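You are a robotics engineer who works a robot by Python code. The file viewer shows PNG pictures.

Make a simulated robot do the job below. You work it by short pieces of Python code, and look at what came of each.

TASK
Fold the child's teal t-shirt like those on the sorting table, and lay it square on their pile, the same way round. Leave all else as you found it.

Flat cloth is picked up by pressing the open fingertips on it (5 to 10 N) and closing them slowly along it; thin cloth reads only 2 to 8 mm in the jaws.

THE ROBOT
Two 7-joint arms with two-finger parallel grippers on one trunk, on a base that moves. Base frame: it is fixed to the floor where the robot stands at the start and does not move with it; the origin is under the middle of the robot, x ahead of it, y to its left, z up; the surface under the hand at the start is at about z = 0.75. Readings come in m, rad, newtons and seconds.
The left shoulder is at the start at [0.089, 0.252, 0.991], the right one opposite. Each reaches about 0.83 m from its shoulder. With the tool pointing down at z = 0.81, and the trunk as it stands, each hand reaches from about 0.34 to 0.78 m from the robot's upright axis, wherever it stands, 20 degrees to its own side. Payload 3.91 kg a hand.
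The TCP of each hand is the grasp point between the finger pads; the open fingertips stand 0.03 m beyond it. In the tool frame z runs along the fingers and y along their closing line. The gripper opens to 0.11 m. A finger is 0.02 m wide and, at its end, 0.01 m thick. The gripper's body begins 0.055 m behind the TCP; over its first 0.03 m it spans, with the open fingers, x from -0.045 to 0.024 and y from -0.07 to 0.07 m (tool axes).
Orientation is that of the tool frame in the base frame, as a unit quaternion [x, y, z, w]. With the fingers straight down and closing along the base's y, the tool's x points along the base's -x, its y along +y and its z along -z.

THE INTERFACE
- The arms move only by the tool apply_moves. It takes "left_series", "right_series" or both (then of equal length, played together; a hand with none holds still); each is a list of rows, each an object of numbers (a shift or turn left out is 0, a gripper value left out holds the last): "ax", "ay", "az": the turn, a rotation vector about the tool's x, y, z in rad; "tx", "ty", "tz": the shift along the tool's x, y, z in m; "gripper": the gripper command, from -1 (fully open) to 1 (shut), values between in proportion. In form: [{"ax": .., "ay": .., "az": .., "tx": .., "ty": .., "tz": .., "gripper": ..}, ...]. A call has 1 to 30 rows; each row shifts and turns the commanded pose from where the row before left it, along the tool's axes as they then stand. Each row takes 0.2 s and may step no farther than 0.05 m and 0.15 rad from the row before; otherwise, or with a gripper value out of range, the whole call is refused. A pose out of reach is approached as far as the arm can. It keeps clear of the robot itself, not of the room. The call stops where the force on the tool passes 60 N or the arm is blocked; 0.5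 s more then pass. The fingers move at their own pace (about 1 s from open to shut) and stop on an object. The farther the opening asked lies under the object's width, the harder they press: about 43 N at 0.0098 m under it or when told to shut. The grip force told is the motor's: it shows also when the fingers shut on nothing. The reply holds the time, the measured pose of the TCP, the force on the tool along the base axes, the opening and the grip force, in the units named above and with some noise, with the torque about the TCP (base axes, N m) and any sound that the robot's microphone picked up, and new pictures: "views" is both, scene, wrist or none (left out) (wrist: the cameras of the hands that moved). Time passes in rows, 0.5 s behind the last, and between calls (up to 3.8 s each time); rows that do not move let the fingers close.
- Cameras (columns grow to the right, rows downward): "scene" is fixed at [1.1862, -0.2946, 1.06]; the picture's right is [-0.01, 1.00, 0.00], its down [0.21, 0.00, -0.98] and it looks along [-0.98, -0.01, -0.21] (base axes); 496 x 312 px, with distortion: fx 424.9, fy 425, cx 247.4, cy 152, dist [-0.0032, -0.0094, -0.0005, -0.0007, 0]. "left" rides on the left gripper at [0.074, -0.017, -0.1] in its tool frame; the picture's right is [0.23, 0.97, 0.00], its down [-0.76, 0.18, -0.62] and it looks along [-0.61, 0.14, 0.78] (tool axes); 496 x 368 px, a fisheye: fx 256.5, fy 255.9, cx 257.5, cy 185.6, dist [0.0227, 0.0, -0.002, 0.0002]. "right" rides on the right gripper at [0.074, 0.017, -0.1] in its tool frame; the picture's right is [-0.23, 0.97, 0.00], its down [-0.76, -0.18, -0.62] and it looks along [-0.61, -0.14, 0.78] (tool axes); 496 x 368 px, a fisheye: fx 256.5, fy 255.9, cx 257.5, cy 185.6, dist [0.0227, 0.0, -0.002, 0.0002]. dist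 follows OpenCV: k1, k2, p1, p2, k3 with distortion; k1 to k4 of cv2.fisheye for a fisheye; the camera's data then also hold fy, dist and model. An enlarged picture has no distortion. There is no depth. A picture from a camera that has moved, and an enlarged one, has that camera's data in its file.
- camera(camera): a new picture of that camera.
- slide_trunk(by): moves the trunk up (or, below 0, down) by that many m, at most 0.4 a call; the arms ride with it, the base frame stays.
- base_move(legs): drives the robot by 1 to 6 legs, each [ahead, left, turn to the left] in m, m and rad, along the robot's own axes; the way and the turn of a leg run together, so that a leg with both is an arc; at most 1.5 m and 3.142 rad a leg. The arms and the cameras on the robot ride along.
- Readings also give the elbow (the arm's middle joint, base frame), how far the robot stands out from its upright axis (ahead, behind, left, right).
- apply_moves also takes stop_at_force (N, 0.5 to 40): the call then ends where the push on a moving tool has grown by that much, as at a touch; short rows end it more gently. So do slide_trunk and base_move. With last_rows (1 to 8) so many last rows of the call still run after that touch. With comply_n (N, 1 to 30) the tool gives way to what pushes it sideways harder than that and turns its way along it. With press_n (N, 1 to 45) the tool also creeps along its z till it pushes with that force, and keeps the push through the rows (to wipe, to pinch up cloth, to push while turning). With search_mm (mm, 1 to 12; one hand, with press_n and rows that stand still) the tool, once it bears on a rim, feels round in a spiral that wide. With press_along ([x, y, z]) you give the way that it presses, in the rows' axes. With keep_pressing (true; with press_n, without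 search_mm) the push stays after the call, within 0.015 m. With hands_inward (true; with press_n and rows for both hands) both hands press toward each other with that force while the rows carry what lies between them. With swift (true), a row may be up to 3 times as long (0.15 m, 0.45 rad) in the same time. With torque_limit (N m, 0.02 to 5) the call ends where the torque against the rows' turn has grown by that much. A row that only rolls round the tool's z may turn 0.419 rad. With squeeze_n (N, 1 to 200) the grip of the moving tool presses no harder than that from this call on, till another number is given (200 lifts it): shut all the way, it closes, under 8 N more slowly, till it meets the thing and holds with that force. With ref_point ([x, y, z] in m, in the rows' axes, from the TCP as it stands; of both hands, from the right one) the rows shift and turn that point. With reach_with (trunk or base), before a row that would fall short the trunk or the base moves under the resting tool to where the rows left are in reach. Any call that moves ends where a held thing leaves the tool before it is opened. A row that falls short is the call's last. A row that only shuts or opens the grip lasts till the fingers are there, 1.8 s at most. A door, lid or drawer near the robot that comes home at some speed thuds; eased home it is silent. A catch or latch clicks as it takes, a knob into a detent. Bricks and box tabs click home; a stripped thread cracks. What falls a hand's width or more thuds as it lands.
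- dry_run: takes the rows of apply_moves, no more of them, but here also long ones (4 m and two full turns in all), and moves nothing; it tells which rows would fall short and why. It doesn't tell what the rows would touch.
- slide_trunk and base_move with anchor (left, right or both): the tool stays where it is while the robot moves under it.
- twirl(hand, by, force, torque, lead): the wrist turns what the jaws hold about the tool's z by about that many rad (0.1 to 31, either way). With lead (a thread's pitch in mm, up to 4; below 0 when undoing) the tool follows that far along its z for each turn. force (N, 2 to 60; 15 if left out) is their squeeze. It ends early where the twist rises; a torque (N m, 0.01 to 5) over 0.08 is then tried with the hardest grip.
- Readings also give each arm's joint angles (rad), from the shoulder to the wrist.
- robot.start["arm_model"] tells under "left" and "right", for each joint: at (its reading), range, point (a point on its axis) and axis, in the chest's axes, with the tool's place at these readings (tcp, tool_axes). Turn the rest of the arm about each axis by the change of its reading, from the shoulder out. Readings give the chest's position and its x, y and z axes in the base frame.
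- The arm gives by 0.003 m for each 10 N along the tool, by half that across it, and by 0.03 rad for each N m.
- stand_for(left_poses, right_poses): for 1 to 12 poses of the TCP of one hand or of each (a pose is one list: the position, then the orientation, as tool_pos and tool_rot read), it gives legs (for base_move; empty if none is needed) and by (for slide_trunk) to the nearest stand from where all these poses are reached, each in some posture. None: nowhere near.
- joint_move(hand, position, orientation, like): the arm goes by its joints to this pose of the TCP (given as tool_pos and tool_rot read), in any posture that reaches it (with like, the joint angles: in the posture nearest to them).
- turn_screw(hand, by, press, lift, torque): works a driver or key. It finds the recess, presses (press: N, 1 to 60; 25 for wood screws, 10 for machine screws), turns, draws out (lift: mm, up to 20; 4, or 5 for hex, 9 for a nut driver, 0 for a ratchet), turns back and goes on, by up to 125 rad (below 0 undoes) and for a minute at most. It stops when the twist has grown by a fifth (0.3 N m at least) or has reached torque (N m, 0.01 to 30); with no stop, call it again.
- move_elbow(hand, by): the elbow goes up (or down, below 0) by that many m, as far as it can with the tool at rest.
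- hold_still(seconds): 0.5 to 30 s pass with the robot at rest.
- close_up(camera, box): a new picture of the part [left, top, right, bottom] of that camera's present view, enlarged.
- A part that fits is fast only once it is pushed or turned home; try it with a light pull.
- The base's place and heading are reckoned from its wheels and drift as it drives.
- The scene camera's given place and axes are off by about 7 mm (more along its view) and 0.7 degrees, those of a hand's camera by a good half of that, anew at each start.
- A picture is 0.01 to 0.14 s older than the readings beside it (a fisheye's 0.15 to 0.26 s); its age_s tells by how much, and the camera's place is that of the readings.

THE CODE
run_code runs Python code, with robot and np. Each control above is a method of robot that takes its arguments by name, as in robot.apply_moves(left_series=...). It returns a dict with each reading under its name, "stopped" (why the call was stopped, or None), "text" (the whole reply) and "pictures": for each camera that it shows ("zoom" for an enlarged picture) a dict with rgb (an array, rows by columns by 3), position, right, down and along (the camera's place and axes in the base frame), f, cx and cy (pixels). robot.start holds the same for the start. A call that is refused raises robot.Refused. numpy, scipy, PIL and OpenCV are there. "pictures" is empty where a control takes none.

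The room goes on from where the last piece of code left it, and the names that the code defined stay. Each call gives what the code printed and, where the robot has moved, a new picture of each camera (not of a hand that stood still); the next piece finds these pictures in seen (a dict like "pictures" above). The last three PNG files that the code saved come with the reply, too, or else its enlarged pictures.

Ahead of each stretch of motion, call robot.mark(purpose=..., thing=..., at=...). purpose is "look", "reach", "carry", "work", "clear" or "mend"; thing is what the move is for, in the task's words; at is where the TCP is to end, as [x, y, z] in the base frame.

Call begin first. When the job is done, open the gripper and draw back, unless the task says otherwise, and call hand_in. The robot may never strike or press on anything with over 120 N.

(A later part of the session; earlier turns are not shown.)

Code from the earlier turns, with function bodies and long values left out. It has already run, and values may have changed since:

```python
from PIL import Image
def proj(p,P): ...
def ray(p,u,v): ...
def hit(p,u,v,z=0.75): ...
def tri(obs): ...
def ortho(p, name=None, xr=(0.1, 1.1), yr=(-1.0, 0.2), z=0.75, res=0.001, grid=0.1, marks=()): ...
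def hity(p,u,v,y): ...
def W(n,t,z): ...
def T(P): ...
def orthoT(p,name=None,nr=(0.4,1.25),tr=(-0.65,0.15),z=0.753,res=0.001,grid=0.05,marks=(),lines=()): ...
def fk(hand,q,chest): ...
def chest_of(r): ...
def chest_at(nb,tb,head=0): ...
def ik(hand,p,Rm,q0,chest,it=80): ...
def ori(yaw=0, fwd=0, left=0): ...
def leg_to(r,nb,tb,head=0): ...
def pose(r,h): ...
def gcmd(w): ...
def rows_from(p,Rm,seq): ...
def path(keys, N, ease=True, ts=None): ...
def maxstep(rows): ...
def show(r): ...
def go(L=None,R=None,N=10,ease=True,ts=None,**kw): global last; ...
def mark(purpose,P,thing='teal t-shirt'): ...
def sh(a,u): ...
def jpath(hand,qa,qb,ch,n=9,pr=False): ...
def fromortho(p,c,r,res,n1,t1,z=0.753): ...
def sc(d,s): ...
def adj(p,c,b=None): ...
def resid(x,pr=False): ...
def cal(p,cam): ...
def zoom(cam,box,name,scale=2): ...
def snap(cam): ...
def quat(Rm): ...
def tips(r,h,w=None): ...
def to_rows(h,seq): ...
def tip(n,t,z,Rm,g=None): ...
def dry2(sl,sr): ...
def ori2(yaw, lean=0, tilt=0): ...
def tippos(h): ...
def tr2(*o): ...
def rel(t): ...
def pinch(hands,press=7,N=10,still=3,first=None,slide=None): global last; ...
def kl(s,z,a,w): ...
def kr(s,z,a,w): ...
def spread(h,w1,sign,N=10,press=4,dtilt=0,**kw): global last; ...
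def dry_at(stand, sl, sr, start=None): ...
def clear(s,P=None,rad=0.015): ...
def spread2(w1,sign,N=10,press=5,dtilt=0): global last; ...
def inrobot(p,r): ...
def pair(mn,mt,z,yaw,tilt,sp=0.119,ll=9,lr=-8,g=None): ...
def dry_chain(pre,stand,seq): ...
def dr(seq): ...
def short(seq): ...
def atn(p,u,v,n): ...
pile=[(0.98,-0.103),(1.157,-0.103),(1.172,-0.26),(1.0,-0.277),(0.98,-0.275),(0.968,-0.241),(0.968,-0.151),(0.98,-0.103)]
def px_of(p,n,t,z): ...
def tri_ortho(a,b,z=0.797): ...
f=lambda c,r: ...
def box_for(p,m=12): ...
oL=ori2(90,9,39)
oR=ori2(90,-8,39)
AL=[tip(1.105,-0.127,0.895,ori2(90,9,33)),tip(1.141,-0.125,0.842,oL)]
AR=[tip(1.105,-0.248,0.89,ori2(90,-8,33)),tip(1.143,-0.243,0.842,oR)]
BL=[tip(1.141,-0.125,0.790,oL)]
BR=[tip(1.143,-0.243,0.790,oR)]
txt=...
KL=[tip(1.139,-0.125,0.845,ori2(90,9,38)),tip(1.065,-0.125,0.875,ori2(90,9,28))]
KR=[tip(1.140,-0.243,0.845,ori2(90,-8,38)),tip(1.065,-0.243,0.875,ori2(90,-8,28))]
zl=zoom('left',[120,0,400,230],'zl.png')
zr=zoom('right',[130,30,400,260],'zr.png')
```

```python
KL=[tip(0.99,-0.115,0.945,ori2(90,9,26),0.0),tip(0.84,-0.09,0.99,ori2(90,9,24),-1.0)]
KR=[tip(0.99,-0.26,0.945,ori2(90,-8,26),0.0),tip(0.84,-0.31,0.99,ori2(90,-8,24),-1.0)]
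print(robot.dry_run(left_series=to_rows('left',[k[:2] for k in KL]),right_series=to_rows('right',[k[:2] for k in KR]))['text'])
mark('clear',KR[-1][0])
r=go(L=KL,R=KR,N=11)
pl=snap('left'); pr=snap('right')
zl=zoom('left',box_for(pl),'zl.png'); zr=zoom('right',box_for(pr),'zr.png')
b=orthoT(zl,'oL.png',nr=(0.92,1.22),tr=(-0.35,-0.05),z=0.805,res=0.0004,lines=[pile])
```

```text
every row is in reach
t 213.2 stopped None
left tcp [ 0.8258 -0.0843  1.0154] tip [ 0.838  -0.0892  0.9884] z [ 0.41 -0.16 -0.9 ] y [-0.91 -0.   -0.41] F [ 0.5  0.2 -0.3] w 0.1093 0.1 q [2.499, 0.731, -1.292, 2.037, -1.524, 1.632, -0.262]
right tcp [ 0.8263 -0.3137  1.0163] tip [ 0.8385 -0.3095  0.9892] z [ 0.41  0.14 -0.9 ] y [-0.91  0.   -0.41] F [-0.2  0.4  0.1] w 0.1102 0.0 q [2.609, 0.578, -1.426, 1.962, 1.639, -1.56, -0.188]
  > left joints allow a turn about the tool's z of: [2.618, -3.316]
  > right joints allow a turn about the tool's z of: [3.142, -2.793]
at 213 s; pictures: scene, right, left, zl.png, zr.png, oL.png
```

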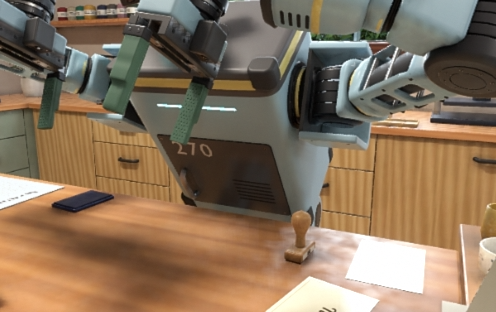

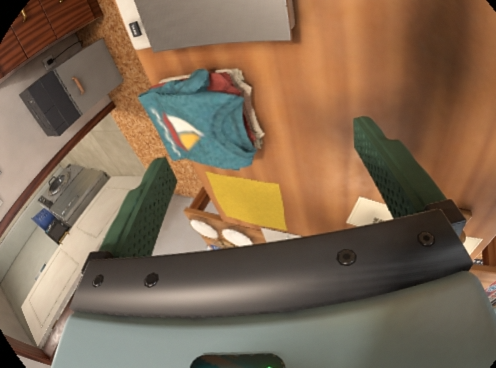

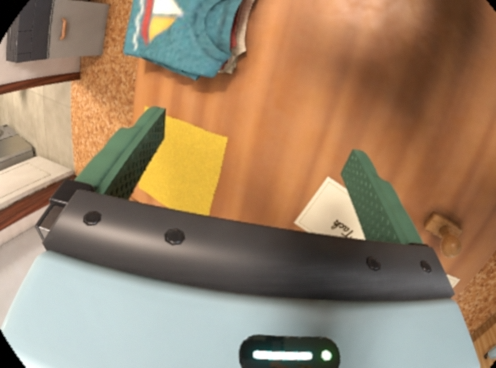

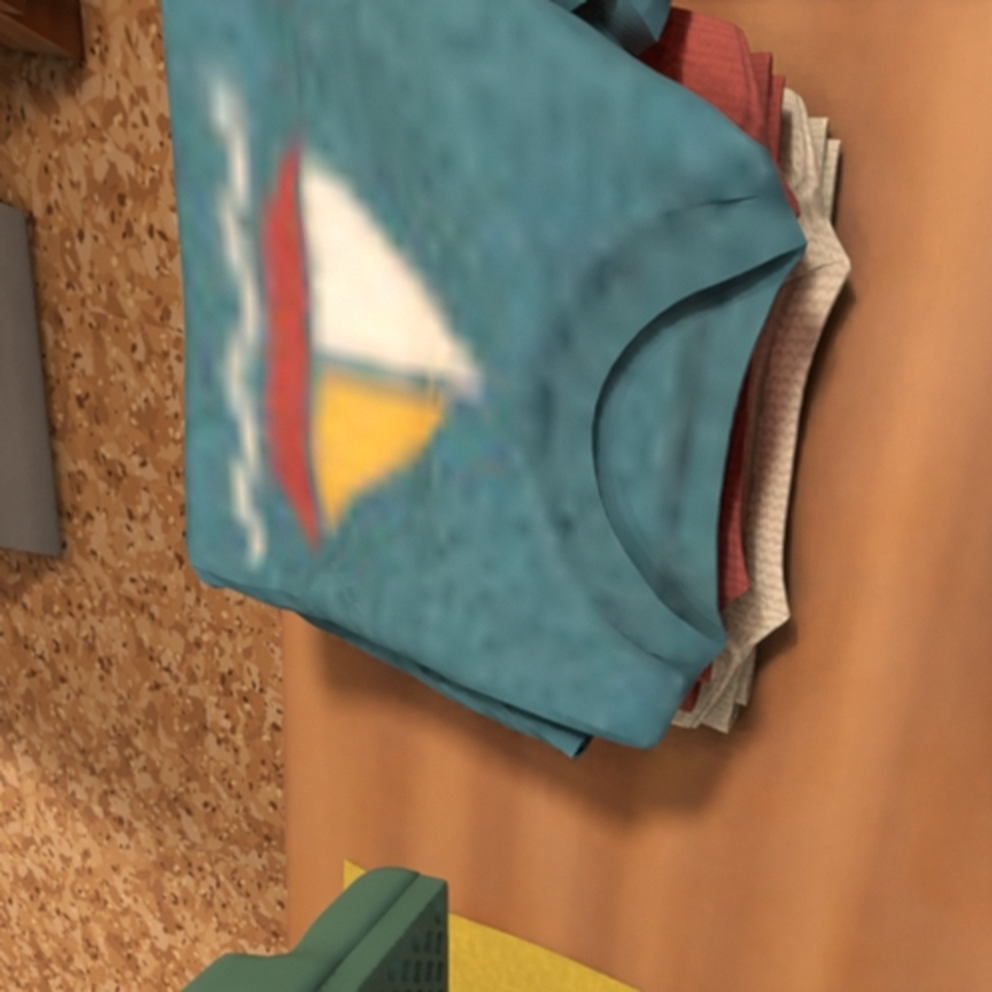

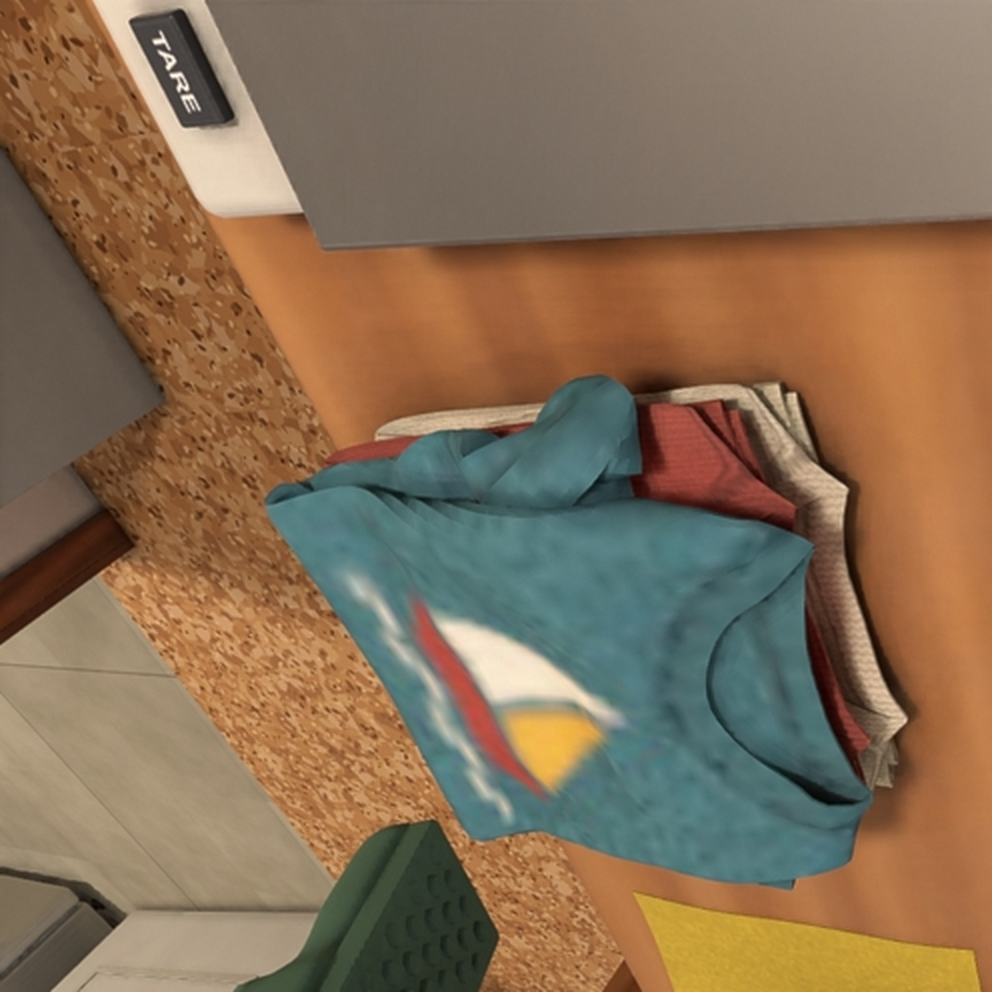

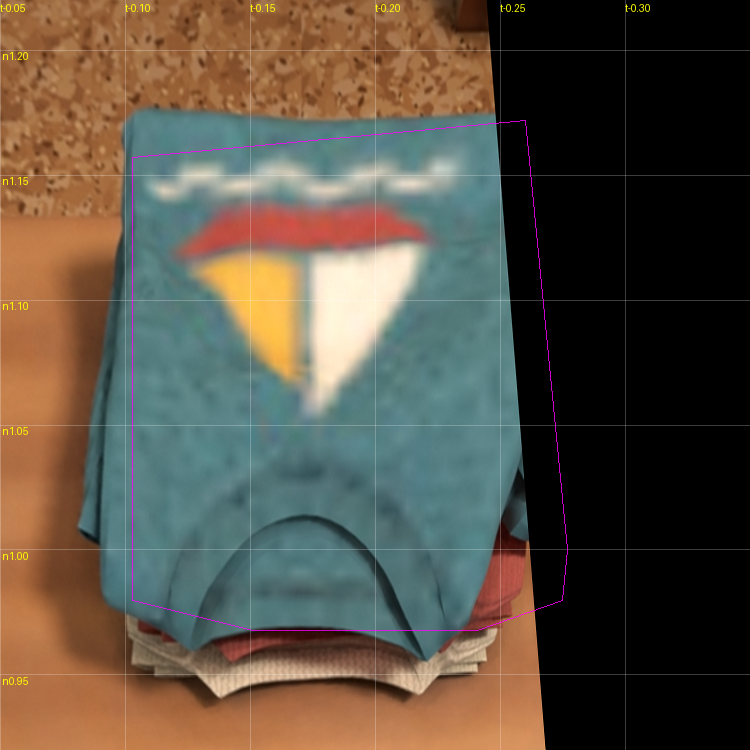

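```python
for nm,a,b in [('teal neckL',(724,640),(872,795)),('teal neckR',(805,243),(812,545)),('cream neckL',(789,618),(908,720)),('cream neckR',(850,265),(848,488)),('red neckL',(748,592),(868,748)),('sail tip',(480,388),(625,720)),('mast foot',(315,365),(497,705)),('hem L',(577,756),(793,888)),('far L',(195,570),(478,840))]:
    print(nm,tr2((zl,*a),(zr,*b))[0])
s0=robot.start['pictures']['scene']['rgb']; s1=robot.camera(camera='scene')['pictures']['scene']['rgb']
Image.fromarray(np.vstack([s0,s1])).resize((992,1248),Image.LANCZOS).save('cmp.png')
```

```text
teal neckL [ 0.9667 -0.1266  0.7913]
teal neckR [ 0.9658 -0.2256  0.7852]
cream neckL [ 0.9615 -0.1375  0.7592]
cream neckR [ 0.964  -0.23    0.7574]
red neckL [ 0.9674 -0.1414  0.7817]
sail tip [ 1.0458 -0.1729  0.8142]
mast foot [ 1.1139 -0.1696  0.8069]
hem L [ 1.0086 -0.0813  0.8023]
far L [ 1.1542 -0.1034  0.8192]
at 213 s; pictures: cmp.png
```

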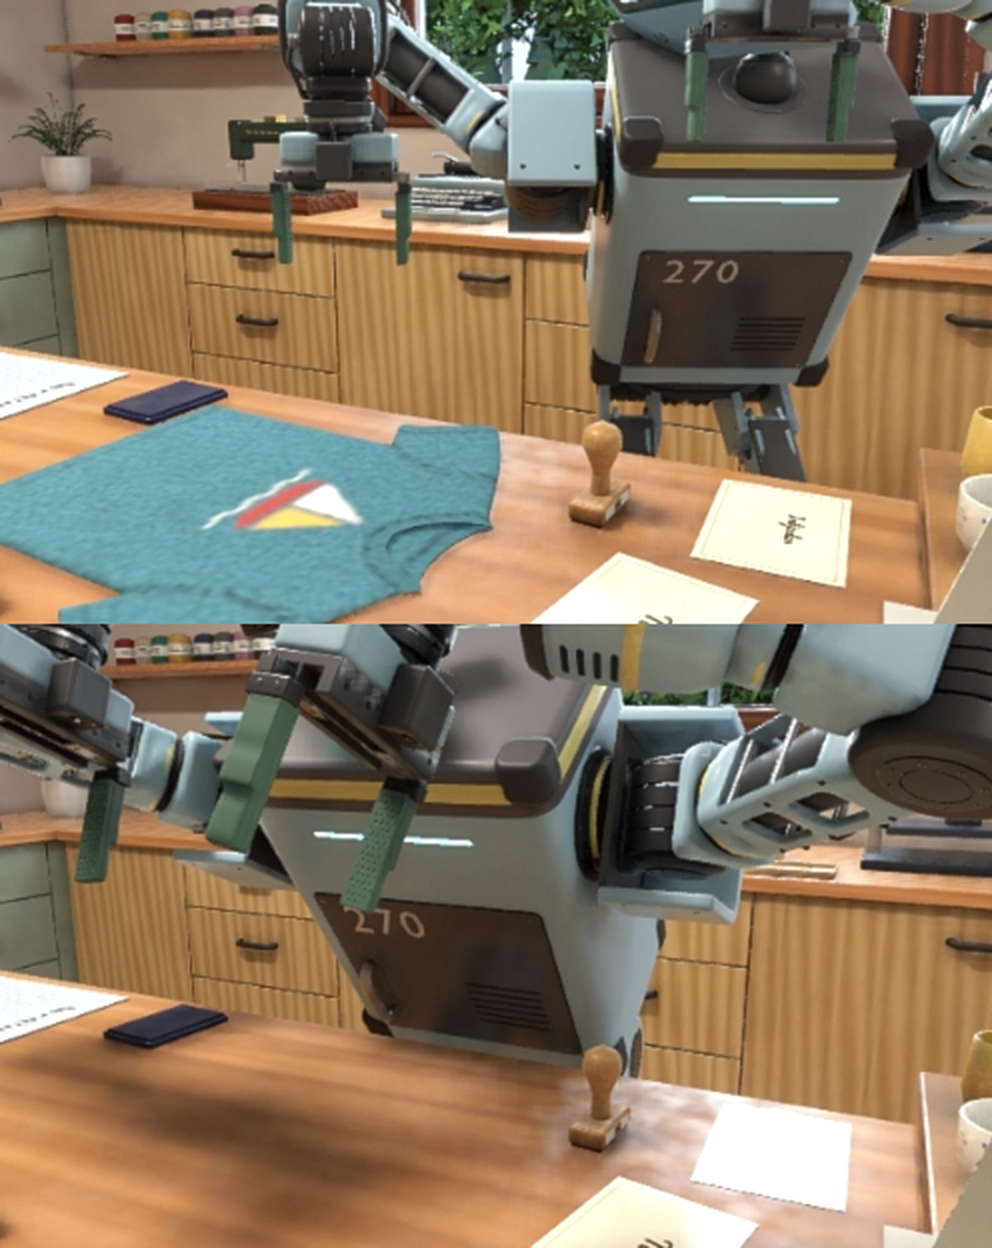

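Request:
hand_in()

```text
Handed in.
```

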